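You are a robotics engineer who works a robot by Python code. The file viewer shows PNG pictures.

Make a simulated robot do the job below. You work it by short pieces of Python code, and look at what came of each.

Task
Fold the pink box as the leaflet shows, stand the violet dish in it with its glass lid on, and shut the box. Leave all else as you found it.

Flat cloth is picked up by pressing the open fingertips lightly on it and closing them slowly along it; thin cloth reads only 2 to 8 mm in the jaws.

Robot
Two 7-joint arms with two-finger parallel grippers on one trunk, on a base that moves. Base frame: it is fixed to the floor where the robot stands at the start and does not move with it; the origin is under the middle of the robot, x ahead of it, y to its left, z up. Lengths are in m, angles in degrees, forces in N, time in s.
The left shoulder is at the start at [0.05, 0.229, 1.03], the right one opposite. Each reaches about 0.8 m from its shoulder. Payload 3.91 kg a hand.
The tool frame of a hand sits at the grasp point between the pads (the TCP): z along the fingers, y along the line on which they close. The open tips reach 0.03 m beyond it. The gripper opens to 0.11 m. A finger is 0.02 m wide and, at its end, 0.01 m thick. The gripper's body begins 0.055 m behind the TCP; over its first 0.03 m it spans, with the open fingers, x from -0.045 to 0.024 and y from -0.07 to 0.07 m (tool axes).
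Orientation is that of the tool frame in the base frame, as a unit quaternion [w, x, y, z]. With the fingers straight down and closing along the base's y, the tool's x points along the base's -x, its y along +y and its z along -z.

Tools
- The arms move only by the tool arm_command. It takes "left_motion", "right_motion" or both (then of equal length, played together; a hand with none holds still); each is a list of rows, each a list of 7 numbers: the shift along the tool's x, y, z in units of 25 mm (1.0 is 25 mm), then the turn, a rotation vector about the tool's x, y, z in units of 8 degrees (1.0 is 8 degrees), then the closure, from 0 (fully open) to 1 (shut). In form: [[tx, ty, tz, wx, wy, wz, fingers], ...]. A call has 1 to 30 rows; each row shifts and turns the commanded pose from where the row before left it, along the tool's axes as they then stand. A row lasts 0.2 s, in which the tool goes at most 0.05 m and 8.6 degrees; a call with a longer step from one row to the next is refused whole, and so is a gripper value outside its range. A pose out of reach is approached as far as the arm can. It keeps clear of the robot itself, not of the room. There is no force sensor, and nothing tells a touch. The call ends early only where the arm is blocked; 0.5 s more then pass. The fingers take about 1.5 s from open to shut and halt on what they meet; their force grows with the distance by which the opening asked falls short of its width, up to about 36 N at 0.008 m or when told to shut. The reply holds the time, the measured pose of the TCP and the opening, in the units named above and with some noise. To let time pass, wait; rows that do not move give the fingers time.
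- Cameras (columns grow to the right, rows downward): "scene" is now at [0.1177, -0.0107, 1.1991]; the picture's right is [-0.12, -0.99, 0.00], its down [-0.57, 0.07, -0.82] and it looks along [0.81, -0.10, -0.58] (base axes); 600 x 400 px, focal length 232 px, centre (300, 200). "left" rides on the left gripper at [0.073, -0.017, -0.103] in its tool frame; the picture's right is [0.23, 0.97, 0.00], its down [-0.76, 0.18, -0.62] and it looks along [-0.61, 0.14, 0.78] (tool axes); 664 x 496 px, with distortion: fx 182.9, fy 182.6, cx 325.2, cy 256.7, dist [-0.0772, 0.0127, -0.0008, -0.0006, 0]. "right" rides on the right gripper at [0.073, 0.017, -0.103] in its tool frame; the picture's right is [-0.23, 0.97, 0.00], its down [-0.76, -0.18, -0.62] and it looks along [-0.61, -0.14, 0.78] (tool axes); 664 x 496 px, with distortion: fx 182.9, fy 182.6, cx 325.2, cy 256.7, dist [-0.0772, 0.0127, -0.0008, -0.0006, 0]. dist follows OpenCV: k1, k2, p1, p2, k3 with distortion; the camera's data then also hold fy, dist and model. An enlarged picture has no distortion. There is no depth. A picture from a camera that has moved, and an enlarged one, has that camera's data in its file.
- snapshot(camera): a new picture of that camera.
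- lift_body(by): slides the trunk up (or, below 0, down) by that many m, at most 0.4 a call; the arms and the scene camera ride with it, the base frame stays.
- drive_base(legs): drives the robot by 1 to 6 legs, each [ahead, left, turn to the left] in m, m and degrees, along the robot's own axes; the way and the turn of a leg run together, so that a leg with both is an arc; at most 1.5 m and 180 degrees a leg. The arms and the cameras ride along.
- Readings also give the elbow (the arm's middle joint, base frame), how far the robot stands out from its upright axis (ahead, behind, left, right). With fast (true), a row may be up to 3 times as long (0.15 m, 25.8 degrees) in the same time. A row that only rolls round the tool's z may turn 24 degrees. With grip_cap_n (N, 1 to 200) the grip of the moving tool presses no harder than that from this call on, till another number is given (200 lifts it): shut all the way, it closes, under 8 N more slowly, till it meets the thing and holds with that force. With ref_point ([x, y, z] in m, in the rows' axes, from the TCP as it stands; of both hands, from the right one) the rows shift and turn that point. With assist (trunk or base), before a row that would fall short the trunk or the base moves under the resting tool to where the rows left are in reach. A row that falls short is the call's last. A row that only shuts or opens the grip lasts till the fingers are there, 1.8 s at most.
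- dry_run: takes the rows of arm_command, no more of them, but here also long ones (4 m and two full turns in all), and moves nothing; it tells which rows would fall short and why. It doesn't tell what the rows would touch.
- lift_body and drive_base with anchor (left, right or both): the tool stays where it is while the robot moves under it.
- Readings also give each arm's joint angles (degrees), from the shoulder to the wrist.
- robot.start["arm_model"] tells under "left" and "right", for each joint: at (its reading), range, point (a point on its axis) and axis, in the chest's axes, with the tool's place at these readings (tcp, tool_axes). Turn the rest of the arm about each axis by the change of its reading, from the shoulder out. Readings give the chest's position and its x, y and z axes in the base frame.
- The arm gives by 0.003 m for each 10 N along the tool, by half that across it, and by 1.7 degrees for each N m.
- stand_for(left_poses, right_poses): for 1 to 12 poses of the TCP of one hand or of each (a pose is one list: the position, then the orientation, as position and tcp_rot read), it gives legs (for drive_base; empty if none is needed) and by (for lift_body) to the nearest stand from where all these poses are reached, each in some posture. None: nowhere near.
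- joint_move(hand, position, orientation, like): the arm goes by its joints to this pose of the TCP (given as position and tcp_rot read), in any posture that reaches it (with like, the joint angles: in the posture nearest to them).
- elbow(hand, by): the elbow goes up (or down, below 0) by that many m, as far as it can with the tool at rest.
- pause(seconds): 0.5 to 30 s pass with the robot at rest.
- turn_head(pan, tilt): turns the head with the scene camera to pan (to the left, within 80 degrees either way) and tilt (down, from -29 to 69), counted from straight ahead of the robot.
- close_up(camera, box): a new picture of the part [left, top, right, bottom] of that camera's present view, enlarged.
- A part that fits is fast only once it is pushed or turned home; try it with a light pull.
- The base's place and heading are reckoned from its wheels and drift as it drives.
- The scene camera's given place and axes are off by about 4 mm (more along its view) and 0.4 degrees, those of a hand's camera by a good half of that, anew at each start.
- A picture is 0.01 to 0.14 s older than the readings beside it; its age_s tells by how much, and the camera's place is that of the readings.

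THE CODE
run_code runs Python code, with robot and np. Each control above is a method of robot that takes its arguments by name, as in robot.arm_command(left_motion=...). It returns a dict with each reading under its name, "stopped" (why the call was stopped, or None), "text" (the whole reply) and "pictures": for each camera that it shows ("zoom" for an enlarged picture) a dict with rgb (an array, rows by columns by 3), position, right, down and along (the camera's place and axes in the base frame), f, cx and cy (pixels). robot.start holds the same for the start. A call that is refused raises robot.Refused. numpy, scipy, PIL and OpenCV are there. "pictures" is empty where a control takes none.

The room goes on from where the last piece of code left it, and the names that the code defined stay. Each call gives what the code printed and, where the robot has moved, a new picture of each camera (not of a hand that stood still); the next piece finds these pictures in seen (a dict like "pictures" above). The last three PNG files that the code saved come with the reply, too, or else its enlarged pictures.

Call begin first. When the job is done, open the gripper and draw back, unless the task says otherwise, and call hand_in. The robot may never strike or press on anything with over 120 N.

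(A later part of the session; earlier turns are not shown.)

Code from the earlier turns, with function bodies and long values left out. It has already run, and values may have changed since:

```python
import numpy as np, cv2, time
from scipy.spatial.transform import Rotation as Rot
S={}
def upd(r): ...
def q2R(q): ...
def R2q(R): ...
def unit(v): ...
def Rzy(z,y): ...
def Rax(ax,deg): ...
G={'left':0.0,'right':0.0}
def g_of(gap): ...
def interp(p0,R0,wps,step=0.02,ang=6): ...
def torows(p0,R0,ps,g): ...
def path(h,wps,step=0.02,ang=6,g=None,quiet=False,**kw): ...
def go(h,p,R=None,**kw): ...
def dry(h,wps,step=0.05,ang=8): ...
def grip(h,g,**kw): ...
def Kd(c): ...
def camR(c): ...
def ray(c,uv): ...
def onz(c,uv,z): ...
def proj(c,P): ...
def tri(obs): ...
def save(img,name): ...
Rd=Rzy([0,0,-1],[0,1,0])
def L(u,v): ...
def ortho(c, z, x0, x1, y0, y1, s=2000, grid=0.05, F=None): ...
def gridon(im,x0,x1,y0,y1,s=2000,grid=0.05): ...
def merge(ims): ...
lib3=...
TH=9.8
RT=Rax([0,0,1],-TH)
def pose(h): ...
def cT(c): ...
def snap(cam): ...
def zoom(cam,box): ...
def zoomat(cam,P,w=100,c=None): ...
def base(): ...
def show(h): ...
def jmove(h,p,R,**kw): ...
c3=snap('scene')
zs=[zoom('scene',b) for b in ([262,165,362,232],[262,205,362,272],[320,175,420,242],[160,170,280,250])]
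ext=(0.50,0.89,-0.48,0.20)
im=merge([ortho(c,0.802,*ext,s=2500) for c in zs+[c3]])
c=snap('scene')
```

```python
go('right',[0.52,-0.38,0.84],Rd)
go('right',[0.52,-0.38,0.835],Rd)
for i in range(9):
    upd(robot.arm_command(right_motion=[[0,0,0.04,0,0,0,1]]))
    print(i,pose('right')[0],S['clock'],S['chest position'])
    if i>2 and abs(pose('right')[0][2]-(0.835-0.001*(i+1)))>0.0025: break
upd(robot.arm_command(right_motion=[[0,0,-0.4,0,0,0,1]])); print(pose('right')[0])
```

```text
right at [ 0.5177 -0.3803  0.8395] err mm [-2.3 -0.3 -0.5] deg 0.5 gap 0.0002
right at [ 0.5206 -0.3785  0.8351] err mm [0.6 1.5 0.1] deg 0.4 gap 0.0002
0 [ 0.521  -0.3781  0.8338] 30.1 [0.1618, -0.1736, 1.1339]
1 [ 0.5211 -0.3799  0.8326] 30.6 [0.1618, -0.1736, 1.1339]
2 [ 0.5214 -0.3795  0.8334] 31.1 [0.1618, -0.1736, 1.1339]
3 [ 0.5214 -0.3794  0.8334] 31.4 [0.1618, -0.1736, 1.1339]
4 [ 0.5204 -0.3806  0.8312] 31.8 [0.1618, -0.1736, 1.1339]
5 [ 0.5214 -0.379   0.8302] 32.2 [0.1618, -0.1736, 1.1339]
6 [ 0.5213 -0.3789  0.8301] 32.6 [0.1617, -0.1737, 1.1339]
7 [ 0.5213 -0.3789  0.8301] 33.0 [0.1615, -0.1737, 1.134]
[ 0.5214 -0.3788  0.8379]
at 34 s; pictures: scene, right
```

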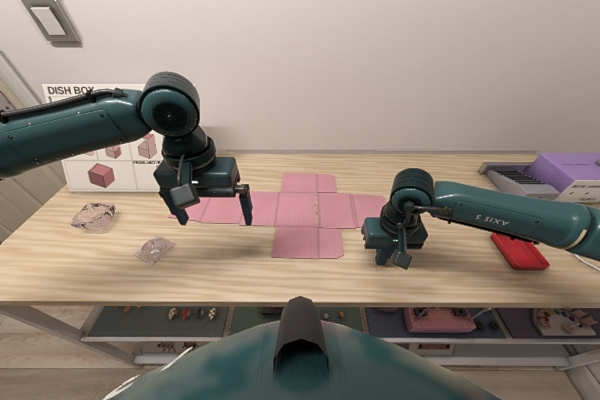

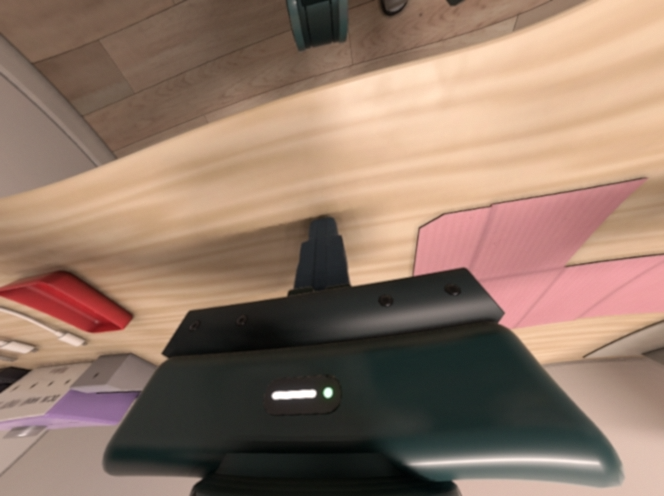

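```python
lib4=r'''
C={}
def sync(h=None):
    for k in ([h] if h else ['left','right']): C[k]=pose(k)
def blend(h,a=0.6):
    p,R=pose(h); p0,R0=C[h]
    C[h]=(p0+a*(p-p0), R0@Rot.from_rotvec(a*Rot.from_matrix(R0.T@R).as_rotvec()).as_matrix())
def report(h):
    p,R=pose(h); e=p-C[h][0]; a=np.degrees(Rot.from_matrix(R@C[h][1].T).as_rotvec())
    print(h,'tip',p+0.03*R[:,2],'err mm',np.round(e*1000,1),'deg',np.round(a,1),'gap',S[h+'_finger_gap'])
def run(ps,free=True,quiet=False,gs=None,**kw):
    # ps: {hand:[(p,R),...]} equal lengths
    rows={h:torows(*C[h],ps[h],G[h]) for h in ps}
    if gs:
        for h in gs:
            for r_,g_ in zip(rows[h],gs[h]): r_[6]=float(g_)
            G[h]=float(gs[h][-1])
    n=len(next(iter(rows.values()))); ok=True
    for i in range(0,n,30):
        r=upd(robot.arm_command(**{h+'_motion':rows[h][i:i+30] for h in rows},**kw))
        for h in ps: C[h]=ps[h][min(i+29,n-1)]
        if r.get('stopped'): ok=False; print(r['text']); break
    for h in ps:
        if not quiet or not ok: report(h)
        if not ok: sync(h)
        elif free: blend(h)
    return ok
def tcp(tip,R): return np.array(tip,float)-0.03*R[:,2]
def tipof(h,cmd=True):
    p,R=C[h] if cmd else pose(h); return p+0.03*R[:,2]
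def tinterp(h,wps,step,ang):
    ts=interp(tipof(h),C[h][1],wps,step,ang); return [(tcp(t,R),R) for t,R in ts]
def mv(h,wps,step=0.02,ang=6,**kw):
    # waypoints of the finger TIP: [(tip,R),...]
    return run({h:tinterp(h,wps,step,ang)},**kw)
def to(h,tip,R=None,**kw): return mv(h,[(tip,C[h][1] if R is None else R)],**kw)
def by(h,d,**kw): return to(h,tipof(h)+np.array(d,float),**kw)
def to2(tl,Rl,tr,Rr,step=0.02,ang=6,**kw):
    n=max(len(tinterp('left',[(tl,Rl)],step,ang)),len(tinterp('right',[(tr,Rr)],step,ang))); ps={}
    for h,t,R in (('left',tl,Rl),('right',tr,Rr)):
        t0,R0=tipof(h),C[h][1]; rv=Rot.from_matrix(R0.T@R).as_rotvec(); ps[h]=[]
        for i in range(1,n+1):
            Ri=R0@Rot.from_rotvec(rv*i/n).as_matrix(); ps[h].append((tcp(t0+(np.array(t)-t0)*i/n,Ri),Ri))
    return run(ps,**kw)
def dry(h,wps):
    rows=torows(*C[h],[(tcp(t,R),R) for t,R in wps],G[h])
    r=robot.dry_run(**{h+'_motion':rows}); print(h,r['text'].split('\nat ')[0]); return r
def drive(legs,**kw):
    upd(robot.drive_base(legs=legs,**kw)); sync(); print('base',np.round(base(),4))
def lift(b,**kw):
    upd(robot.lift_body(by=b,**kw)); sync(); print('chest',S['chest position'])
def jmove(h,tip,R,**kw):
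    r=upd(robot.joint_move(hand=h,position=[float(x) for x in RT.T@tcp(tip,R)],orientation=R2q(RT.T@R),**kw)); sync(h); show(h); return r
def Rx(a): return Rax([1,0,0],a)
def Ry(a): return Rax([0,1,0],a)
def Rz(a): return Rax([0,0,1],a)
'''
open('lib4.py','w').write(lib4); exec(lib4)
sync(); grip('left',1.0)
by('right',[0,0,0.04])
dry('left',[([0.665,-0.05,0.83],Rd),([0.665,-0.05,0.80],Rd),([0.54,-0.13,0.80],Rd)])
dry('right',[([0.665,-0.31,0.83],Rd),([0.665,-0.31,0.80],Rd),([0.54,-0.395,0.80],Rd)])
to2([0.665,-0.05,0.83],Rd,[0.665,-0.31,0.83],Rd)
to2([0.665,-0.05,0.808],Rd,[0.665,-0.31,0.808],Rd)
```

```text
left gap 0.0
right tip [ 0.521  -0.3797  0.848 ] err mm [-0.4 -0.9  0.1] deg [0. 0. 0.] gap 0.0002
left every row is in reach
right every row is in reach
left tip [ 0.665  -0.0523  0.8296] err mm [-0.1 -2.3 -0.4] deg [ 0.1 -0.1 -0. ] gap 0.0
right tip [ 0.6653 -0.3083  0.8313] err mm [0.3 1.6 1.3] deg [ 0.3 -0.   0.2] gap 0.0002
left tip [ 0.6663 -0.0499  0.808 ] err mm [ 1.2  0.1 -0. ] deg [ 0.1 -0.2 -0. ] gap 0.0
right tip [ 0.6648 -0.3104  0.8079] err mm [-0.3 -0.6 -0.1] deg [ 0.3 -0.1  0.2] gap 0.0002
at 39 s; pictures: scene, right, left
```

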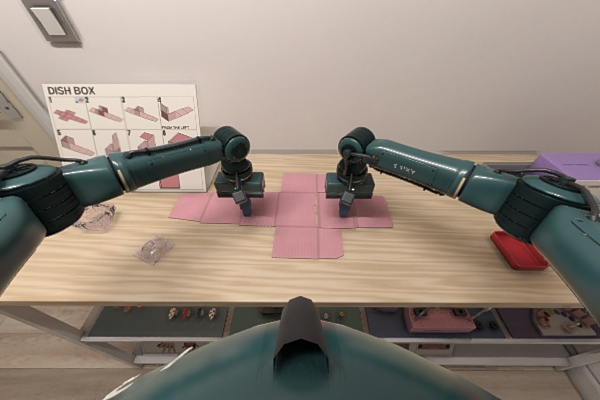

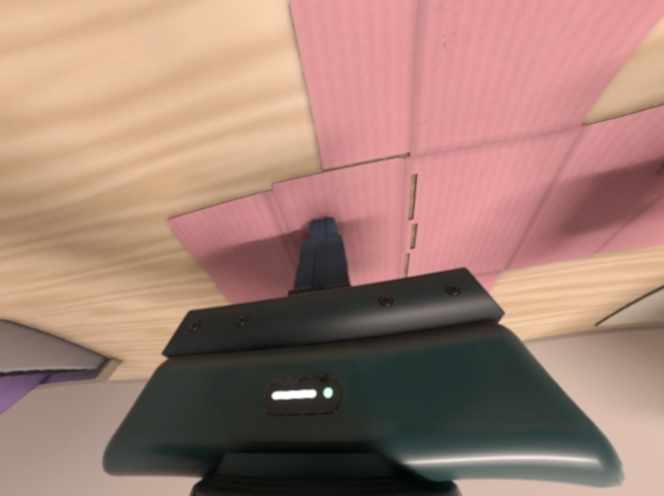

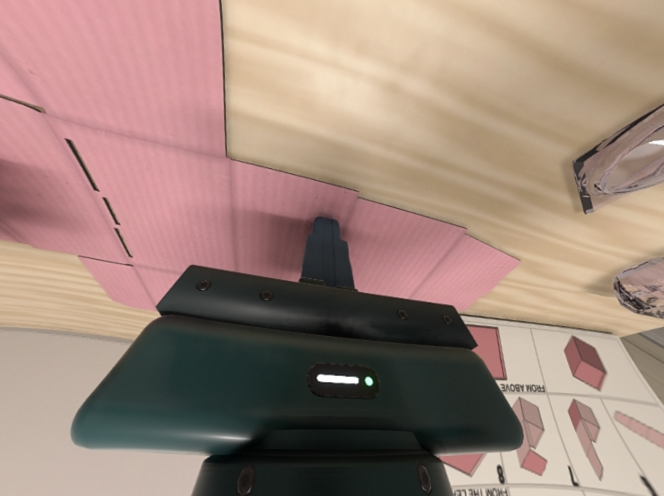

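```python
zt=0.8005
to2([0.665,-0.05,zt],Rd,[0.665,-0.31,zt],Rd,step=0.004,free=False)
to2([0.655,-0.06,zt],Rd,[0.655,-0.32,zt],Rd,step=0.005,free=False)
to2([0.64,-0.135,zt],Rd,[0.644,-0.395,zt],Rd,step=0.01,free=False)
```

```text
left tip [ 0.6652 -0.0512  0.8033] err mm [ 0.  -1.1  2.8] deg [-0.  -0.3  0.1] gap 0.0
right tip [ 0.6649 -0.3103  0.8025] err mm [-0.2 -0.2  2. ] deg [-0.1 -0.2 -0.4] gap 0.0002
left tip [ 0.6566 -0.0598  0.8036] err mm [1.5 0.3 3.1] deg [-0.1 -0.1 -0.3] gap 0.0
right tip [ 0.6562 -0.3191  0.8027] err mm [1.2 0.9 2.2] deg [-0.  -0.1 -0.4] gap 0.0002
left tip [ 0.6394 -0.1344  0.8036] err mm [-0.6  0.6  3.1] deg [ 0.  -0.  -0.3] gap 0.0
right tip [ 0.6419 -0.3954  0.8021] err mm [-2.1 -0.3  1.6] deg [-0.1  0.  -0.3] gap 0.0002
at 43 s; pictures: scene, right, left
```

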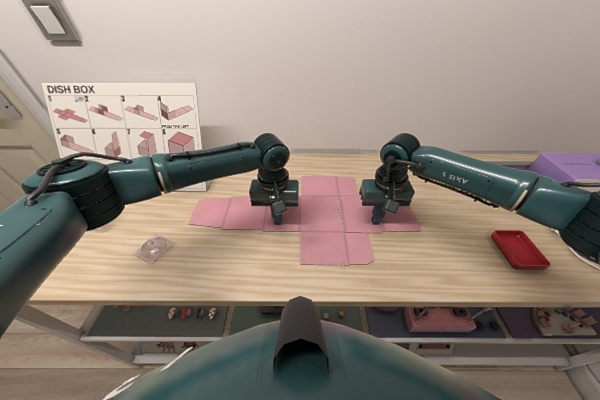

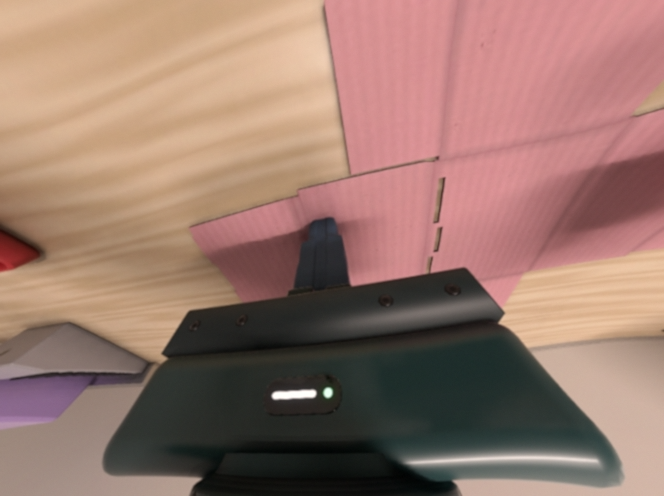

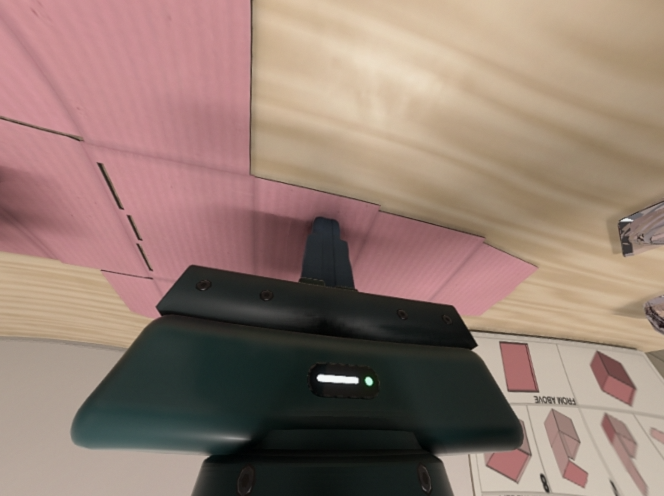

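```python
to2([0.64,-0.135,0.812],Rd,[0.644,-0.395,0.812],Rd,step=0.01)
to2([0.67,-0.10,0.812],Rd,[0.67,-0.385,0.812],Rd,step=0.02)
def topview(ext,z=0.803,s=2000,name='a.png',boxes=None,grid=0.05):
    c=snap('scene'); cs=[]
    if boxes is None:
        uv=proj(c,[[x,y,z] for x in ext[:2] for y in ext[2:]]); lo=np.maximum(uv.min(0),0); hi=np.minimum(uv.max(0),[600,400])
        w=max(hi[0]-lo[0],(hi[1]-lo[1])*1.5,100); cs=[zoomat('scene',[(ext[0]+ext[1])/2-0.01,(ext[2]+ext[3])/2,z],min(w,590),c)]
    else: cs=[zoom('scene',b) for b in boxes]
    im=merge([ortho(k,z,*ext,s=s) for k in cs+[c]])
    save(gridon(im,*ext,s=s,grid=grid),name); return cs[0]
topview((0.40,0.89,-0.56,0.20),s=1600);
```

```text
left tip [ 0.6396 -0.1349  0.8123] err mm [-0.4  0.2  0.3] deg [-0.1  0.  -0.3] gap 0.0
right tip [ 0.6411 -0.3953  0.8114] err mm [-2.8 -0.3 -0.6] deg [ 0.   0.2 -0.3] gap 0.0002
left tip [ 0.6706 -0.1008  0.8125] err mm [ 0.6 -0.7  0.5] deg [-0.2  0.  -0.2] gap 0.0
right tip [ 0.6692 -0.3861  0.813 ] err mm [-0.6 -1.1  1. ] deg [ 0.   0.2 -0.3] gap 0.0002
at 45 s; pictures: scene, right, left, a.png
```

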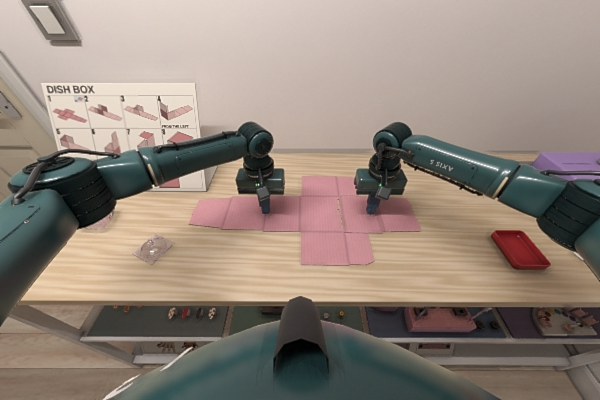

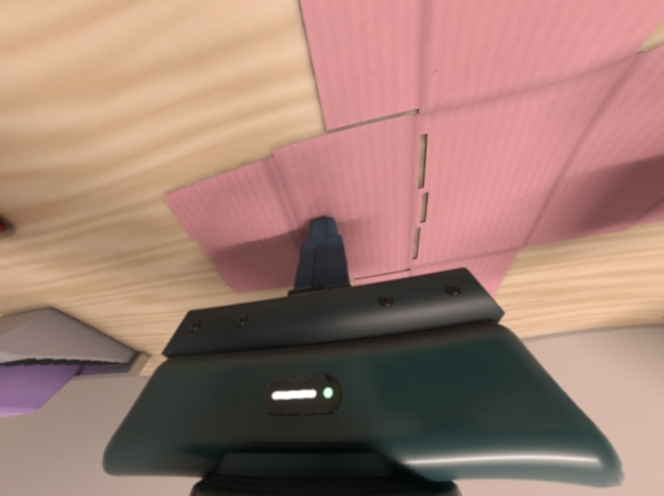

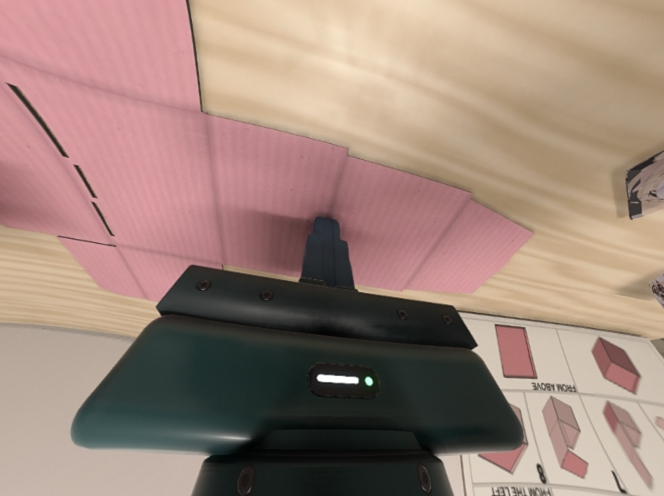

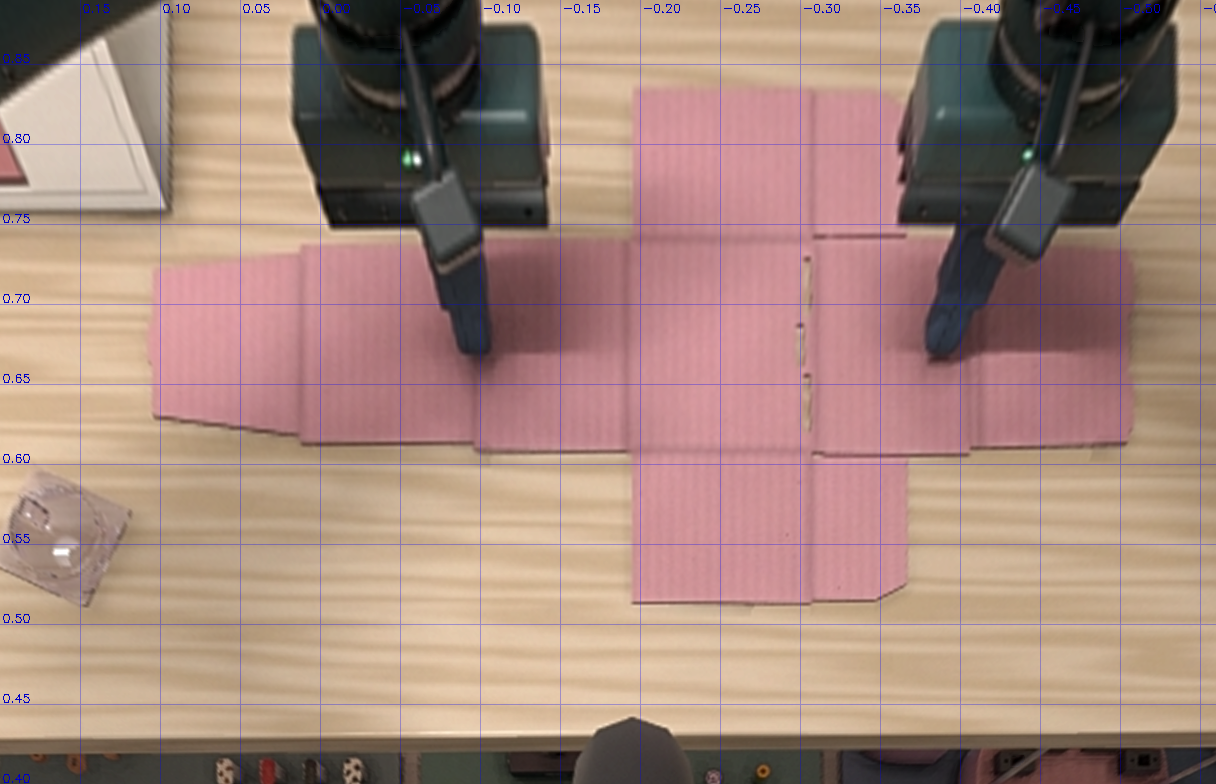

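```python
zt=0.8005
to2([0.67,-0.11,zt+0.008],Rd,[0.67,-0.385,zt+0.008],Rd,step=0.02,quiet=True)
to2([0.67,-0.11,zt+0.0005],Rd,[0.67,-0.385,zt],Rd,step=0.004,free=False)
to2([0.56,-0.135,zt+0.0005],Rd,[0.56,-0.41,zt],Rd,step=0.007,free=False)
topview((0.36,0.80,-0.58,0.20),s=1600);
```

```text
left tip [ 0.6694 -0.1101  0.8027] err mm [-0.7 -0.2  1.7] deg [ 0.2 -0.1  0.2] gap 0.0
right tip [ 0.6704 -0.3839  0.803 ] err mm [0.5 1.2 2.5] deg [-0.1  0.   0.1] gap 0.0002
left tip [ 0.5592 -0.1357  0.8029] err mm [-0.9 -0.9  1.9] deg [ 0.3 -0.1  0.2] gap 0.0
right tip [ 0.5586 -0.4116  0.8032] err mm [-1.4 -1.6  2.7] deg [-0.1  0.   0.1] gap 0.0002
at 50 s; pictures: scene, right, left, a.png
```

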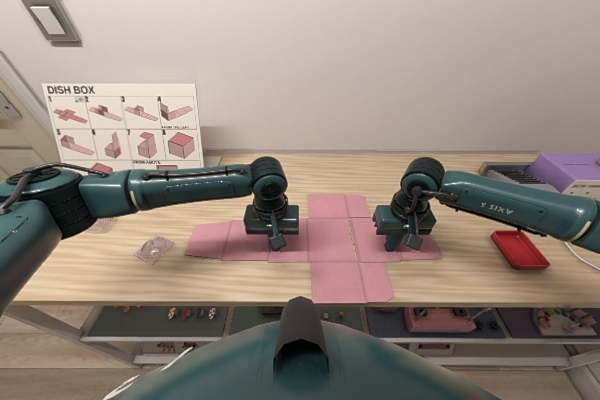

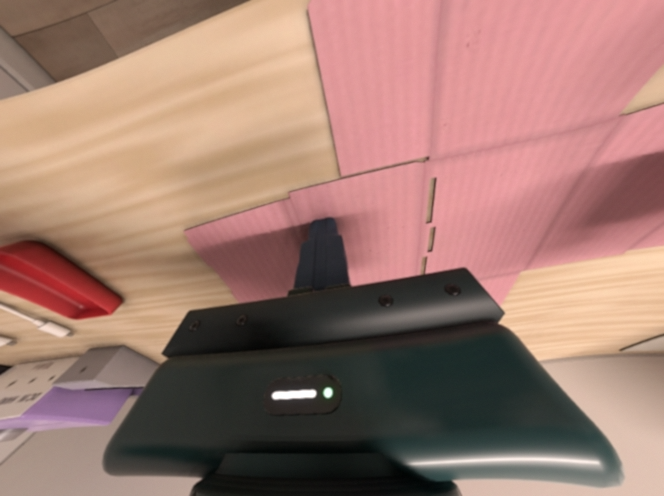

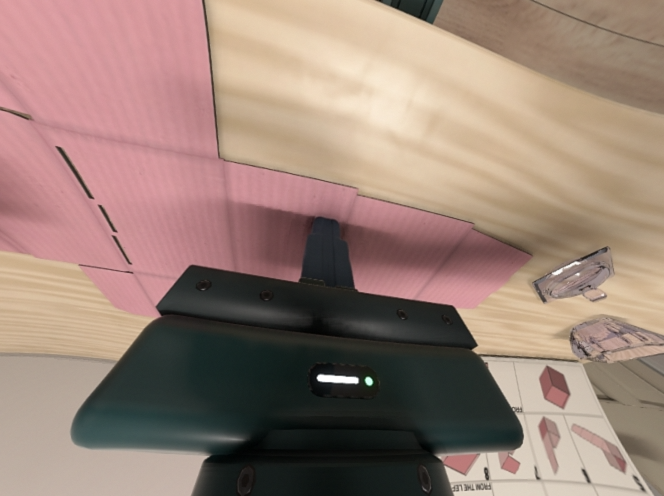

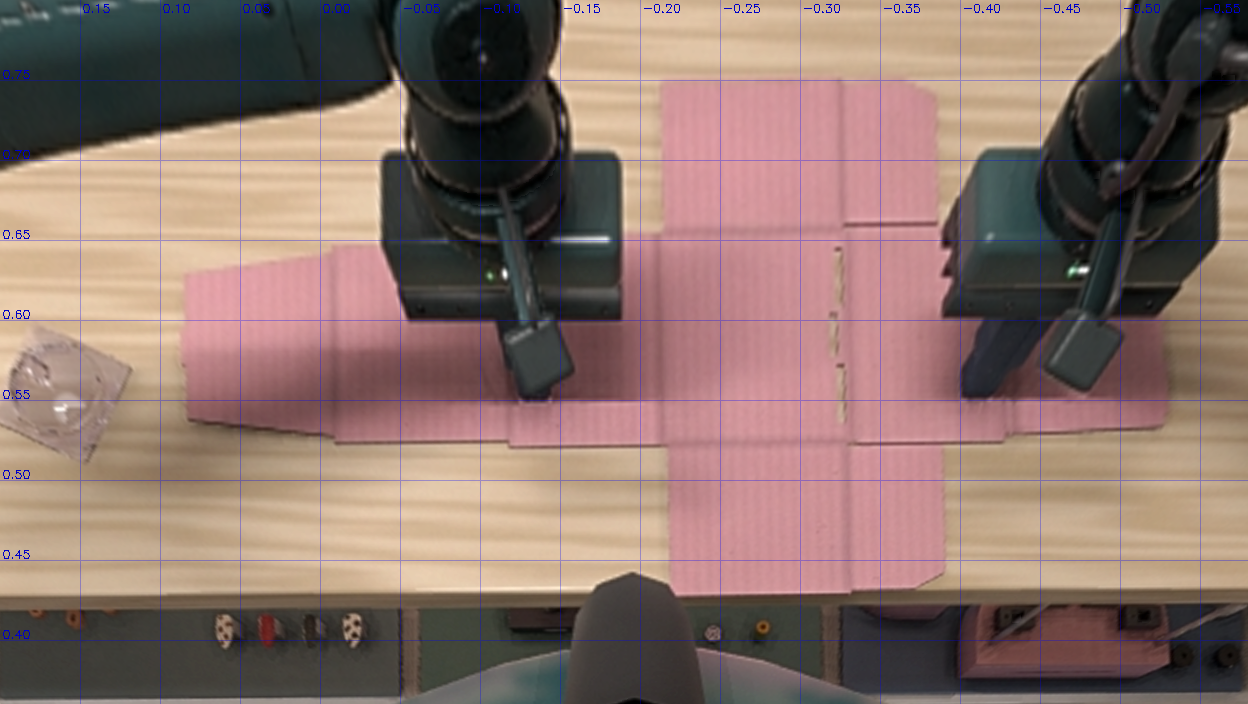

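```python
to2([0.56,-0.135,0.812],Rd,[0.56,-0.41,0.812],Rd,step=0.01,quiet=True)
to2([0.60,-0.135,0.809],Rd,[0.60,-0.39,0.809],Rd,step=0.02,quiet=True)
to2([0.60,-0.135,0.801],Rd,[0.60,-0.39,0.801],Rd,step=0.004,free=False,quiet=True)
to2([0.575,-0.135,0.801],Rd,[0.571,-0.39,0.801],Rd,step=0.005,free=False)
to2([0.575,-0.135,0.83],Rd,[0.571,-0.39,0.83],Rd,step=0.01,quiet=True)
to2([0.52,-0.02,0.93],Rd,[0.52,-0.44,0.93],Rd,quiet=True)
drive([[0.0,-0.06,-0.9]])
zz=topview((0.38,0.78,-0.56,0.14),s=2000);
```

```text
left tip [ 0.5756 -0.1348  0.8023] err mm [0.5 0.3 1.3] deg [-0.1 -0.3 -0. ] gap 0.0
right tip [ 0.5722 -0.3904  0.8015] err mm [ 1.2 -0.5  0.5] deg [ 0.1 -0.1 -0.3] gap 0.0002
base [ 0.1282 -0.2566 -0.1   ]
at 60 s; pictures: scene, right, left, a.png
```

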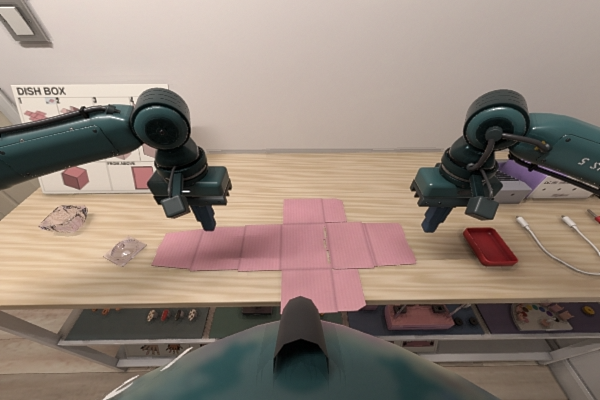

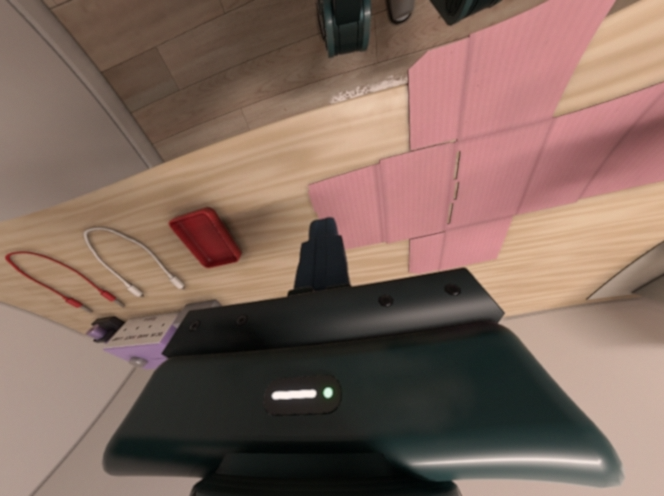

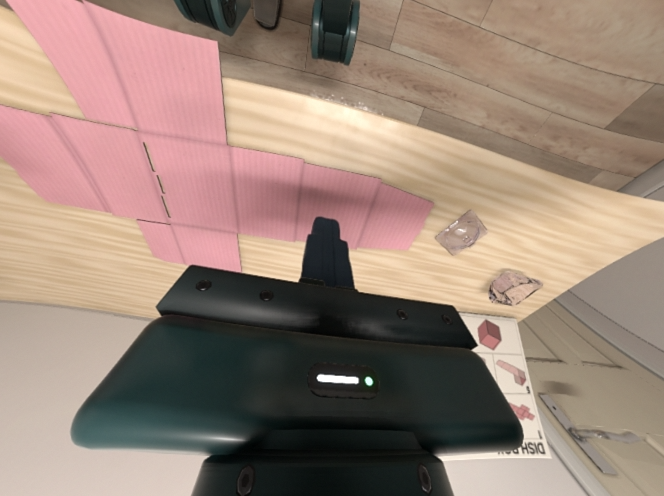

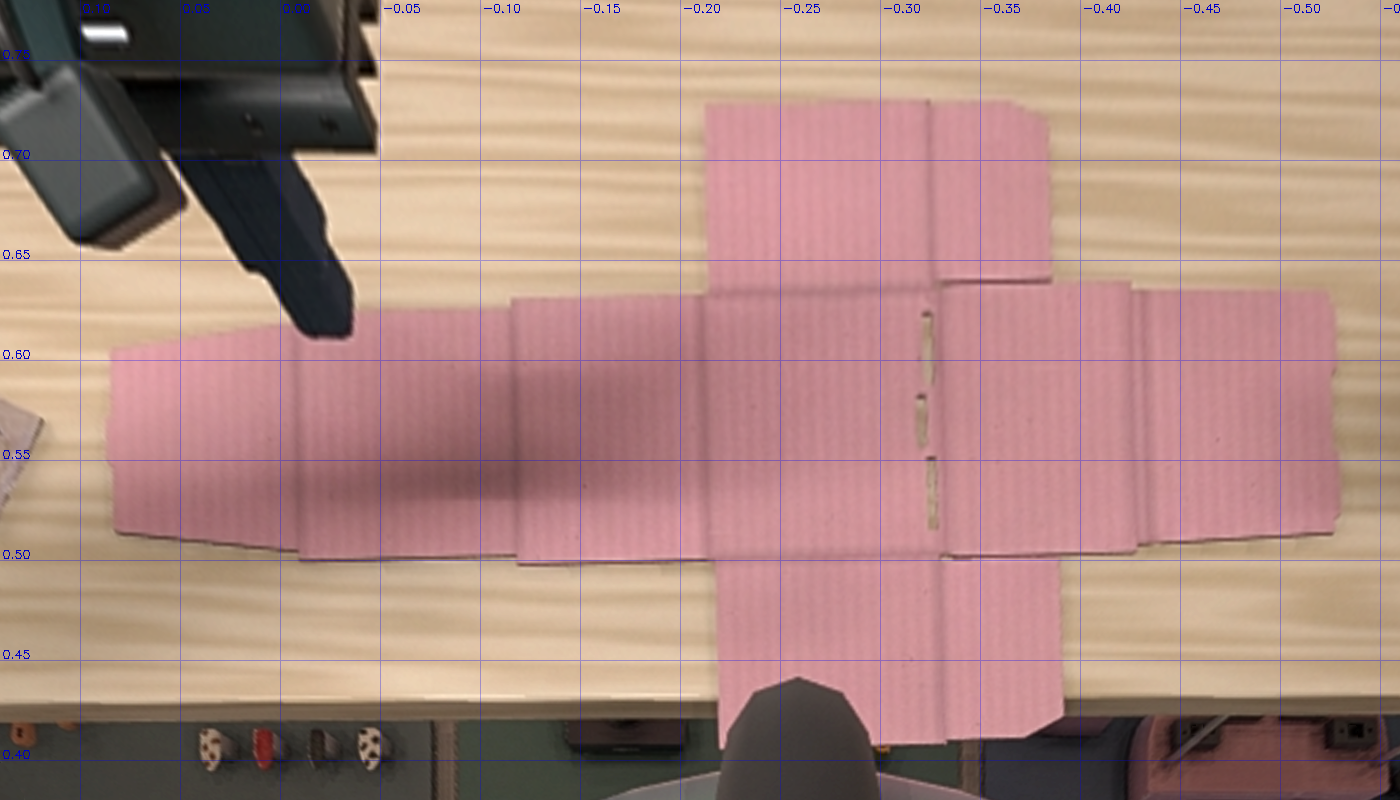

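```python
drive([[-0.05,0,0]])
BX={'o':np.array([0.568,-0.272,0.80]),'a':1.0}
def B(x,y,z): return BX['o']+Rz(BX['a'])@np.array([x,y,z])
def RB(R): return Rz(BX['a'])@R
def toB(P): return Rz(-BX['a'])@(np.array(P)-BX['o'])
RL=Rx(-35)@Rd; print(RL[:,2])
RRn=Ry(-25)@Rx(25)@Rd; print(RRn[:,2])
def arcnear(th,beta=25,d=0.015,L=0.0948,y=-0.03):
    t=np.radians(th); b=np.radians(beta)
    E=np.array([-0.066-L*np.cos(t),0.0015+L*np.sin(t)])
    P=E+d*np.array([np.sin(b),-np.cos(b)]) if th<90-beta else np.array([-0.066-(L-d)*np.cos(t),0.0015+(L-d)*np.sin(t)])
    P=P-0.0105*np.array([np.cos(b),np.sin(b)])
    return B(P[0],y,P[1])
dry('left',[(B(0,0.035,0.04),RB(RL)),(B(0,0.035,0.005),RB(RL))])
dry('right',[(arcnear(0)+[-0.02,0,0.06],RB(RRn))]+[(arcnear(t),RB(RRn)) for t in (0,30,60,90,125)])
zz=topview((0.38,0.78,-0.56,0.14),s=2000);
```

```text
base [ 0.0776 -0.253  -0.3   ]
[ 0.     -0.5736 -0.8192]
[ 0.383   0.4226 -0.8214]
left every row is in reach
right right hand would fall short: row 1 (row 1: joint 4 at its end (1 is at the shoulder); short by 0.033 m and 5.0 degrees; another posture of the arm reaches the last pose; with assist the robot looks for a place from which the rows are in reach)
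at 61 s; pictures: scene, right, left, a.png
```

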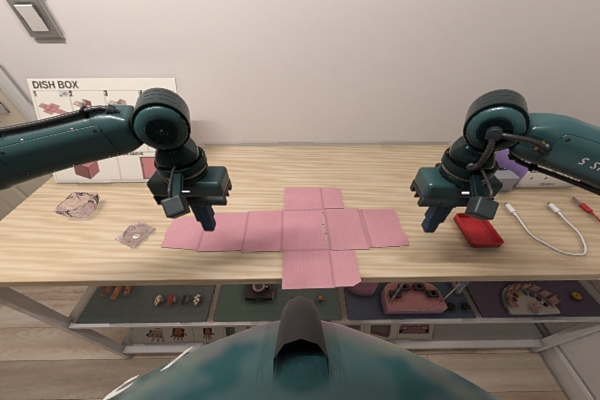

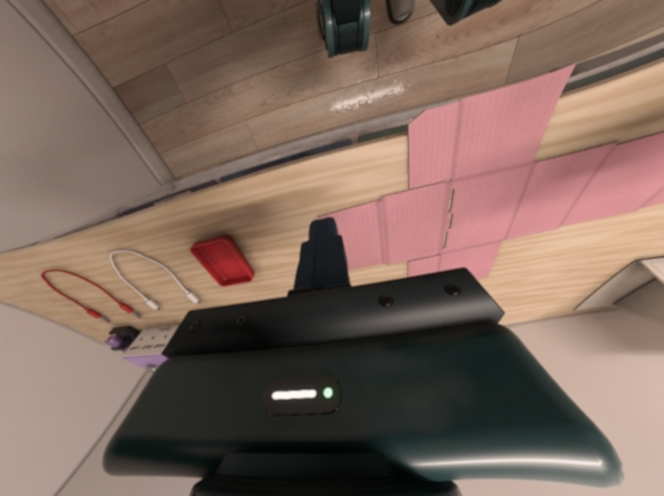

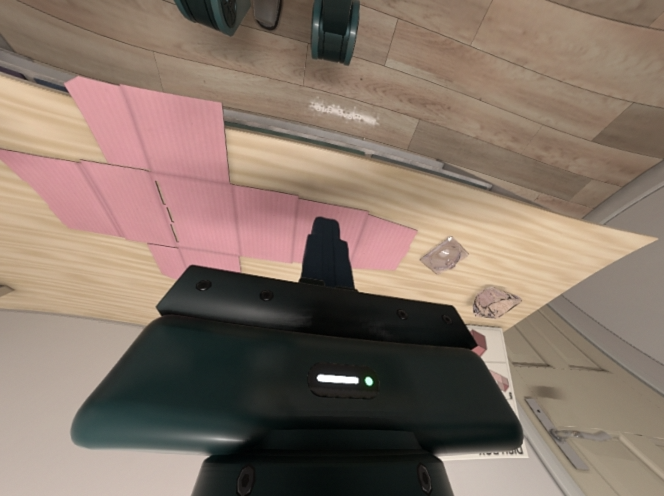

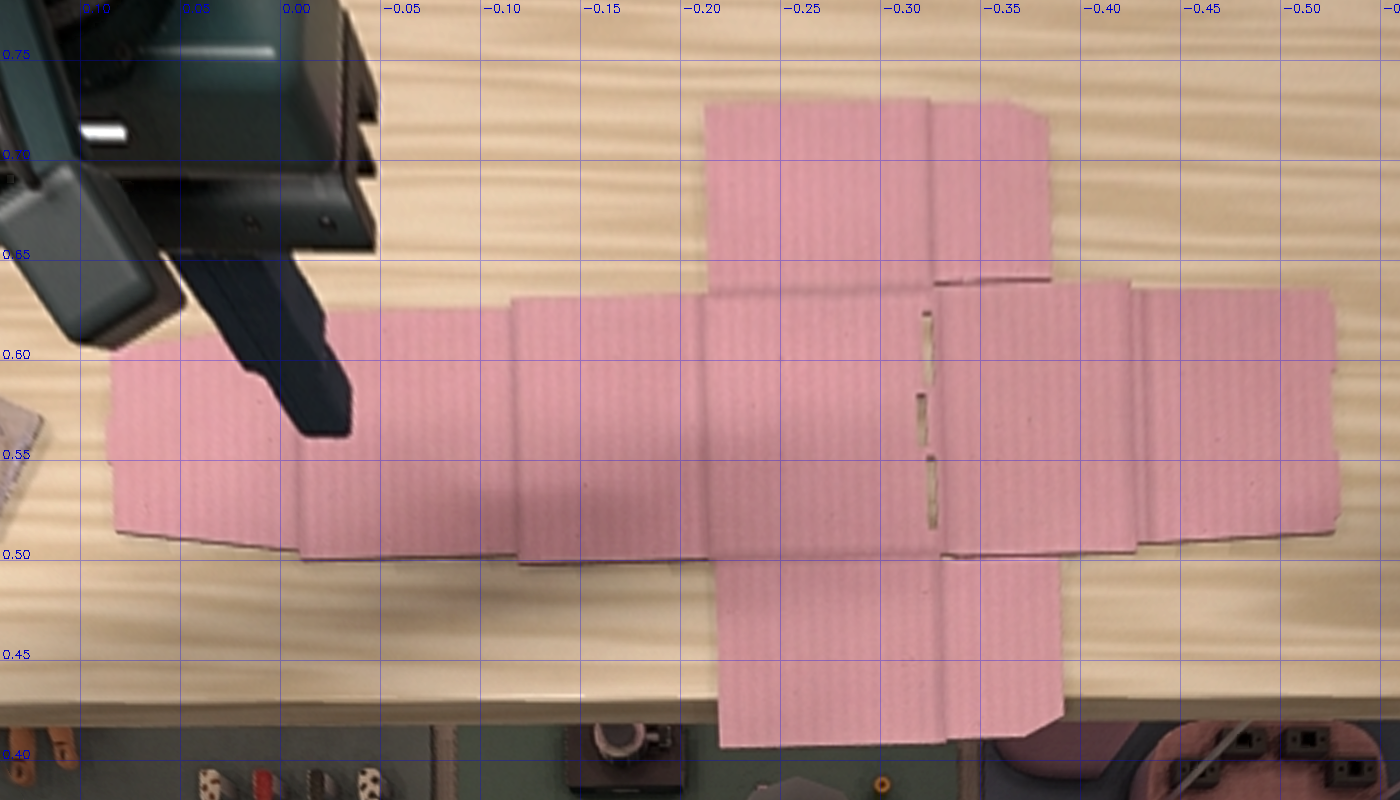

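```python
lift(0.09)
dry('right',[(arcnear(0)+[-0.02,0,0.05],RB(RRn))]+[(arcnear(t),RB(RRn)) for t in (0,30,60,90,125)])
to('left',B(0,0.035,0.04),RB(RL))
to('left',B(0,0.035,0.013),RB(RL))
def touch(h,d=[0,0,-1],step=0.0015,thr=0.0025,maxd=0.02):
    d=unit(d)
    for i in range(int(maxd/step)):
        by(h,d*step,free=False,quiet=True)
        e=(C[h][0]-pose(h)[0])@d
        if e>thr: break
    report(h); return e
touch('left')
show('left')
```

```text
chest [0.123, -0.2394, 1.2216]
right every row is in reach
left tip [ 0.5654 -0.2373  0.8429] err mm [-2.  -0.4  2.9] deg [ 0.2 -0.1 -0.1] gap 0.0
left tip [ 0.5686 -0.2374  0.8119] err mm [ 1.1 -0.4 -1.1] deg [ 0.2 -0.2 -0. ] gap 0.0
left tip [ 0.5682 -0.2363  0.8068] err mm [0.2 1.1 3.4] deg [-0.4  0.2  0. ] gap 0.0
left p [ 0.5679 -0.219   0.8313] z [ 0.0092 -0.5778 -0.8162] y [-0.0151  0.816  -0.5778] gap 0.0 q [55.8, 28.4, -80.3, 77.3, 89.8, -51.4, 38.4] el [0.3654 0.0989 1.066 ]
at 70 s; pictures: scene, right, left
```

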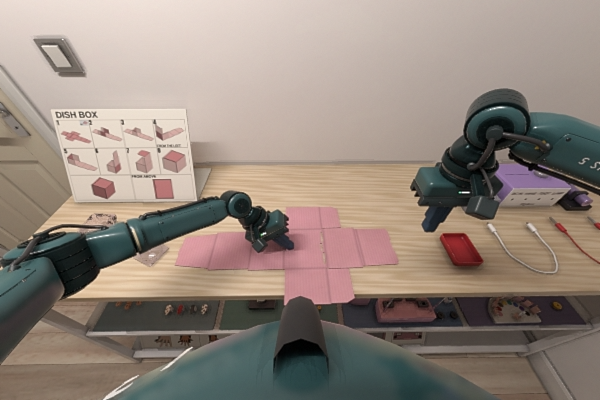

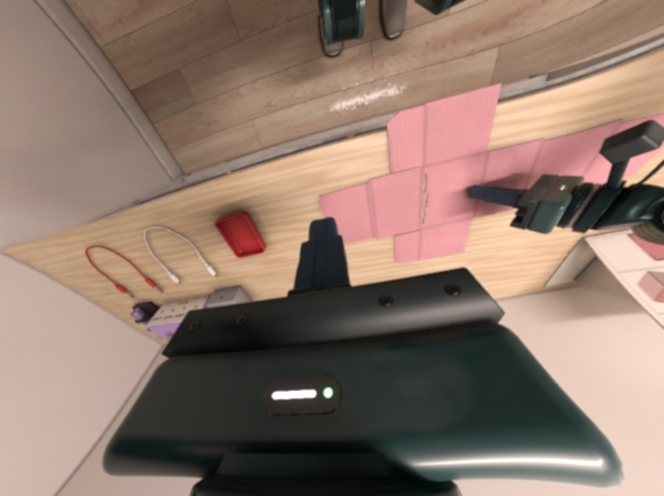

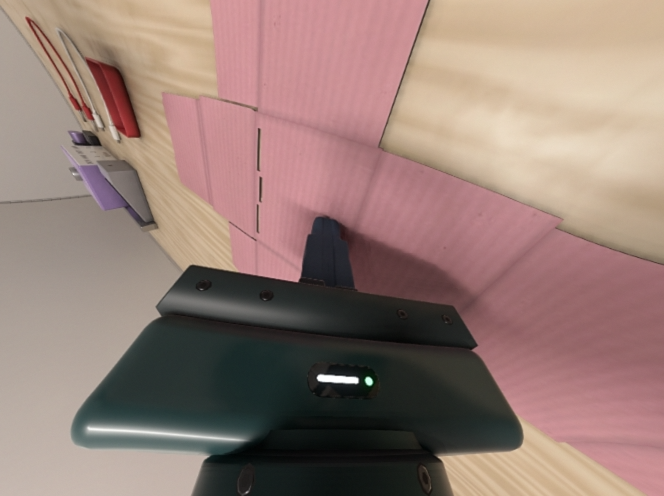

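```python
R=RB(RRn)
mv('right',[([0.40,-0.36,0.92],R),(arcnear(0)+[-0.025,0,0.05],R)])
to('right',arcnear(0)+[-0.012,0,-0.002],R,step=0.01)
to('right',arcnear(0)+[0,0,-0.002],R,step=0.006,free=False)
mv('right',[(arcnear(t),R) for t in range(3,46,3)],free=False)
report('left')
```

```text
right tip [ 0.3819 -0.3047  0.8353] err mm [2.1 0.  1.7] deg [ 0.2 -0.3 -0.2] gap 0.0002
right tip [ 0.3938 -0.3044  0.7806] err mm [ 1.2  0.4 -0.9] deg [ 0.1 -0.2 -0.1] gap 0.0002
right tip [ 0.4043 -0.3057  0.7818] err mm [-0.4 -0.9  0.3] deg [ 0.1 -0.3 -0.1] gap 0.0002
right tip [ 0.4321 -0.3042  0.851 ] err mm [-0.2  0.2  0.6] deg [-0.   0.2 -0. ] gap 0.0002
left tip [ 0.5688 -0.2366  0.8068] err mm [0.5 0.8 3.4] deg [-0.5 -0.2  0.2] gap 0.0
at 80 s; pictures: scene, right
```

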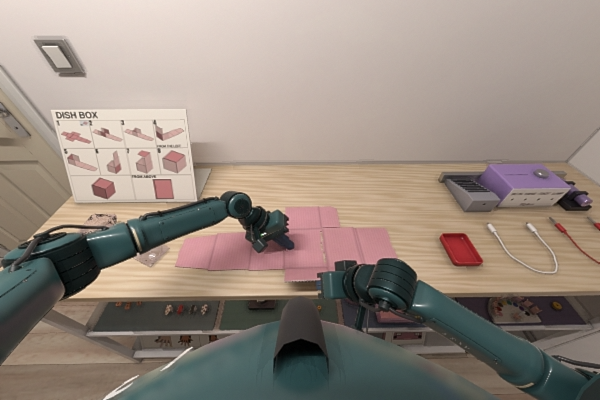

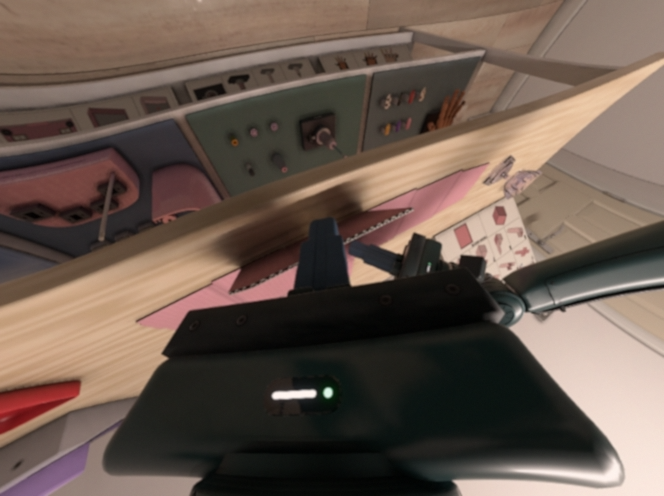

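```python
mv('right',[(arcnear(t),R) for t in range(48,91,3)],free=False)
a=snap('left'); save(a['rgb'],'a.png')
mv('right',[(arcnear(t),R) for t in range(85,29,-5)],free=False)
b=snap('left'); save(b['rgb'],'b.png')
report('left')
```

```text
right tip [ 0.4916 -0.3036  0.8761] err mm [-1.3 -0.3 -0.7] deg [-0.   0.3  0. ] gap 0.0002
right tip [ 0.417  -0.3049  0.8309] err mm [-0.2 -0.3  0.1] deg [-0.   0.2 -0. ] gap 0.0002
left tip [ 0.5687 -0.2366  0.8068] err mm [0.5 0.8 3.4] deg [-0.5 -0.1  0.1] gap 0.0
at 86 s; pictures: scene, right, a.png, b.png
```

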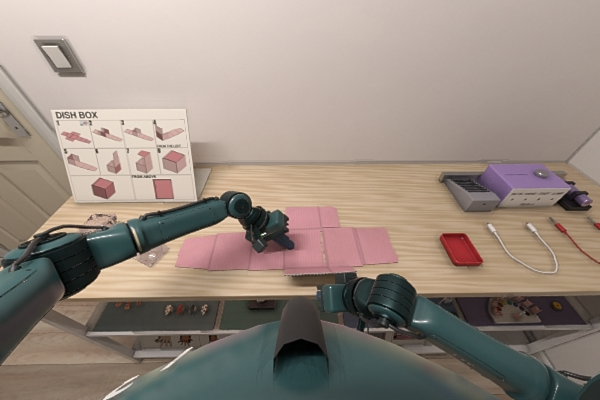

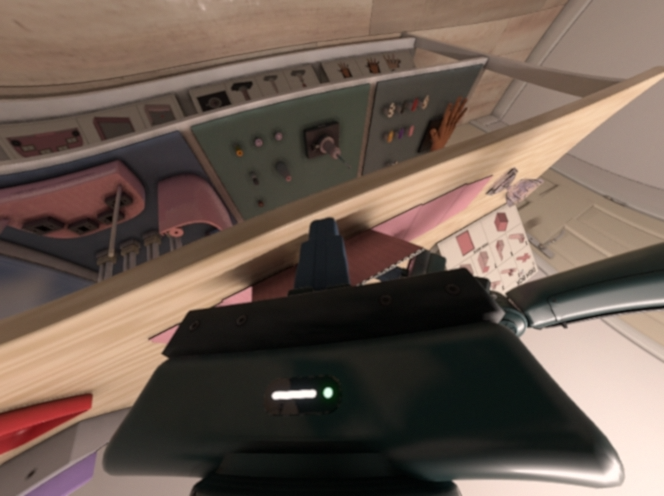

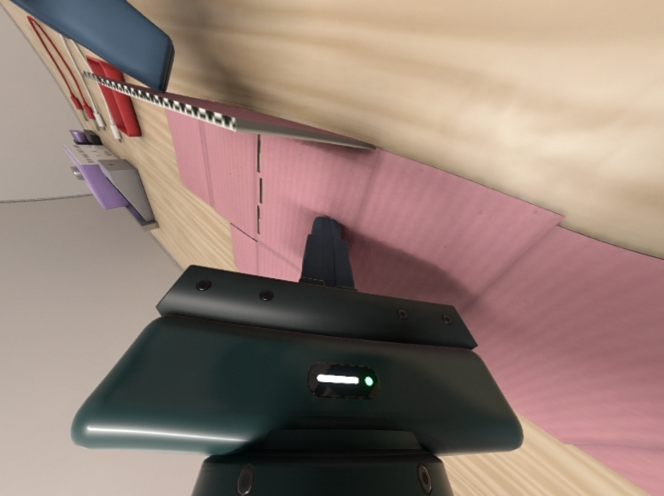

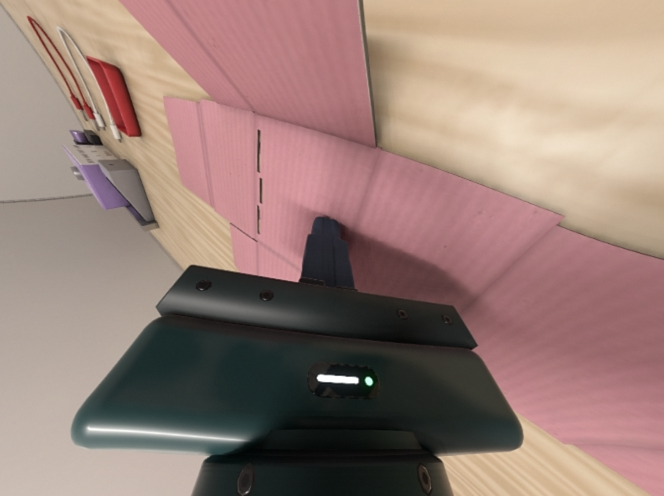

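```python
lib5=r'''
A=dict(near=0,far=0,en=0,ef=0,front=0,s1=0,s2=0,back=0,lid=0,flap=0)
def model(**kw):
    a=dict(A); a.update(kw); P={}; z0=0.0015
    P['base']=[np.array([x,y,z0]) for x,y in ((-.066,-.0595),(.066,-.0595),(.066,.0595),(-.066,.0595))]
    ey=np.array([0,1.,0]); ex=np.array([1.,0,0])
    for nm,en,s in (('near','en',-1),('far','ef',1)):
        t=np.radians(a[nm]); u=np.array([s*np.cos(t),0,np.sin(t)]); n=np.array([-s*np.sin(t),0,np.cos(t)]); o=np.array([s*.066,0,z0])
        P[nm]=[o+ey*.0565,o+ey*.0565+u*.0948,o-ey*.0565+u*.0948,o-ey*.0565]
        e=np.radians(a[en]); w=-ey*np.cos(e)+n*np.sin(e); q=o-ey*.0565
        P[en]=[q+u*.003,q+u*.093,q+u*.093+w*.039,q+u*.083+w*.059,q+u*.003+w*.059]
    for s,ch in ((-1,(('front','front',.0955,.0675,.0675),('strip','s1',.0064,.063,.063),('inner','s2',.0925,.063,.060))),(1,(('back','back',.096,.066,.066),('lid','lid',.108,.0615,.0615),('flap','flap',.0925,.057,.046)))):
        o=np.array([0,s*.0595,z0]); t=0
        for nm,k,L,w0,w1 in ch:
            t+=np.radians(a[k]); u=np.array([0,s*np.cos(t),np.sin(t)]); o2=o+u*L
            P[nm]=[o-ex*w0,o2-ex*w1,o2+ex*w1,o+ex*w0]; o=o2
    return {k:np.array([B(*p) for p in v]) for k,v in P.items()}
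def overlay(c,sc=2,only=None,crop=None,**kw):
    im=cv2.resize(c['rgb'],None,fx=sc,fy=sc,interpolation=cv2.INTER_CUBIC)
    for k,v in model(**kw).items():
        if only and k not in only: continue
        for i in range(len(v)):
            pts=np.linspace(v[i],v[(i+1)%len(v)],12); X=(pts-c['position'])@camR(c)
            pts=pts[(X[:,2]>0.01)&(np.hypot(X[:,0],X[:,1])<3*X[:,2])]
            if len(pts)>1: cv2.polylines(im,[np.round(((proj(c,pts)+0.5)*sc-0.5)*16).astype(np.int32)],False,(0,255,0),1,cv2.LINE_AA,4)
    if crop: im=im[crop[1]*sc:crop[3]*sc,crop[0]*sc:crop[2]*sc]
    return im
def fitang(c,key,panel,i,uv,rng=(-20,200),**kw):
    best=min((np.linalg.norm(proj(c,model(**{**kw,key:t})[panel][i])[0]-np.array(uv)),t) for t in np.arange(*rng,0.5))
    return best[1],round(float(best[0]),1)
'''
open('lib5.py','w').write(lib5); exec(lib5)
print(fitang(a,'near','near',1,(235,125)))
zz=zoomat('scene',B(-0.05,0,0.03),150)
save(overlay(zz,near=55),'a.png'); save(overlay(b,near=55),'b.png')
```

```text
(np.float64(90.5), 1.9)
at 86 s; pictures: a.png, b.png
```

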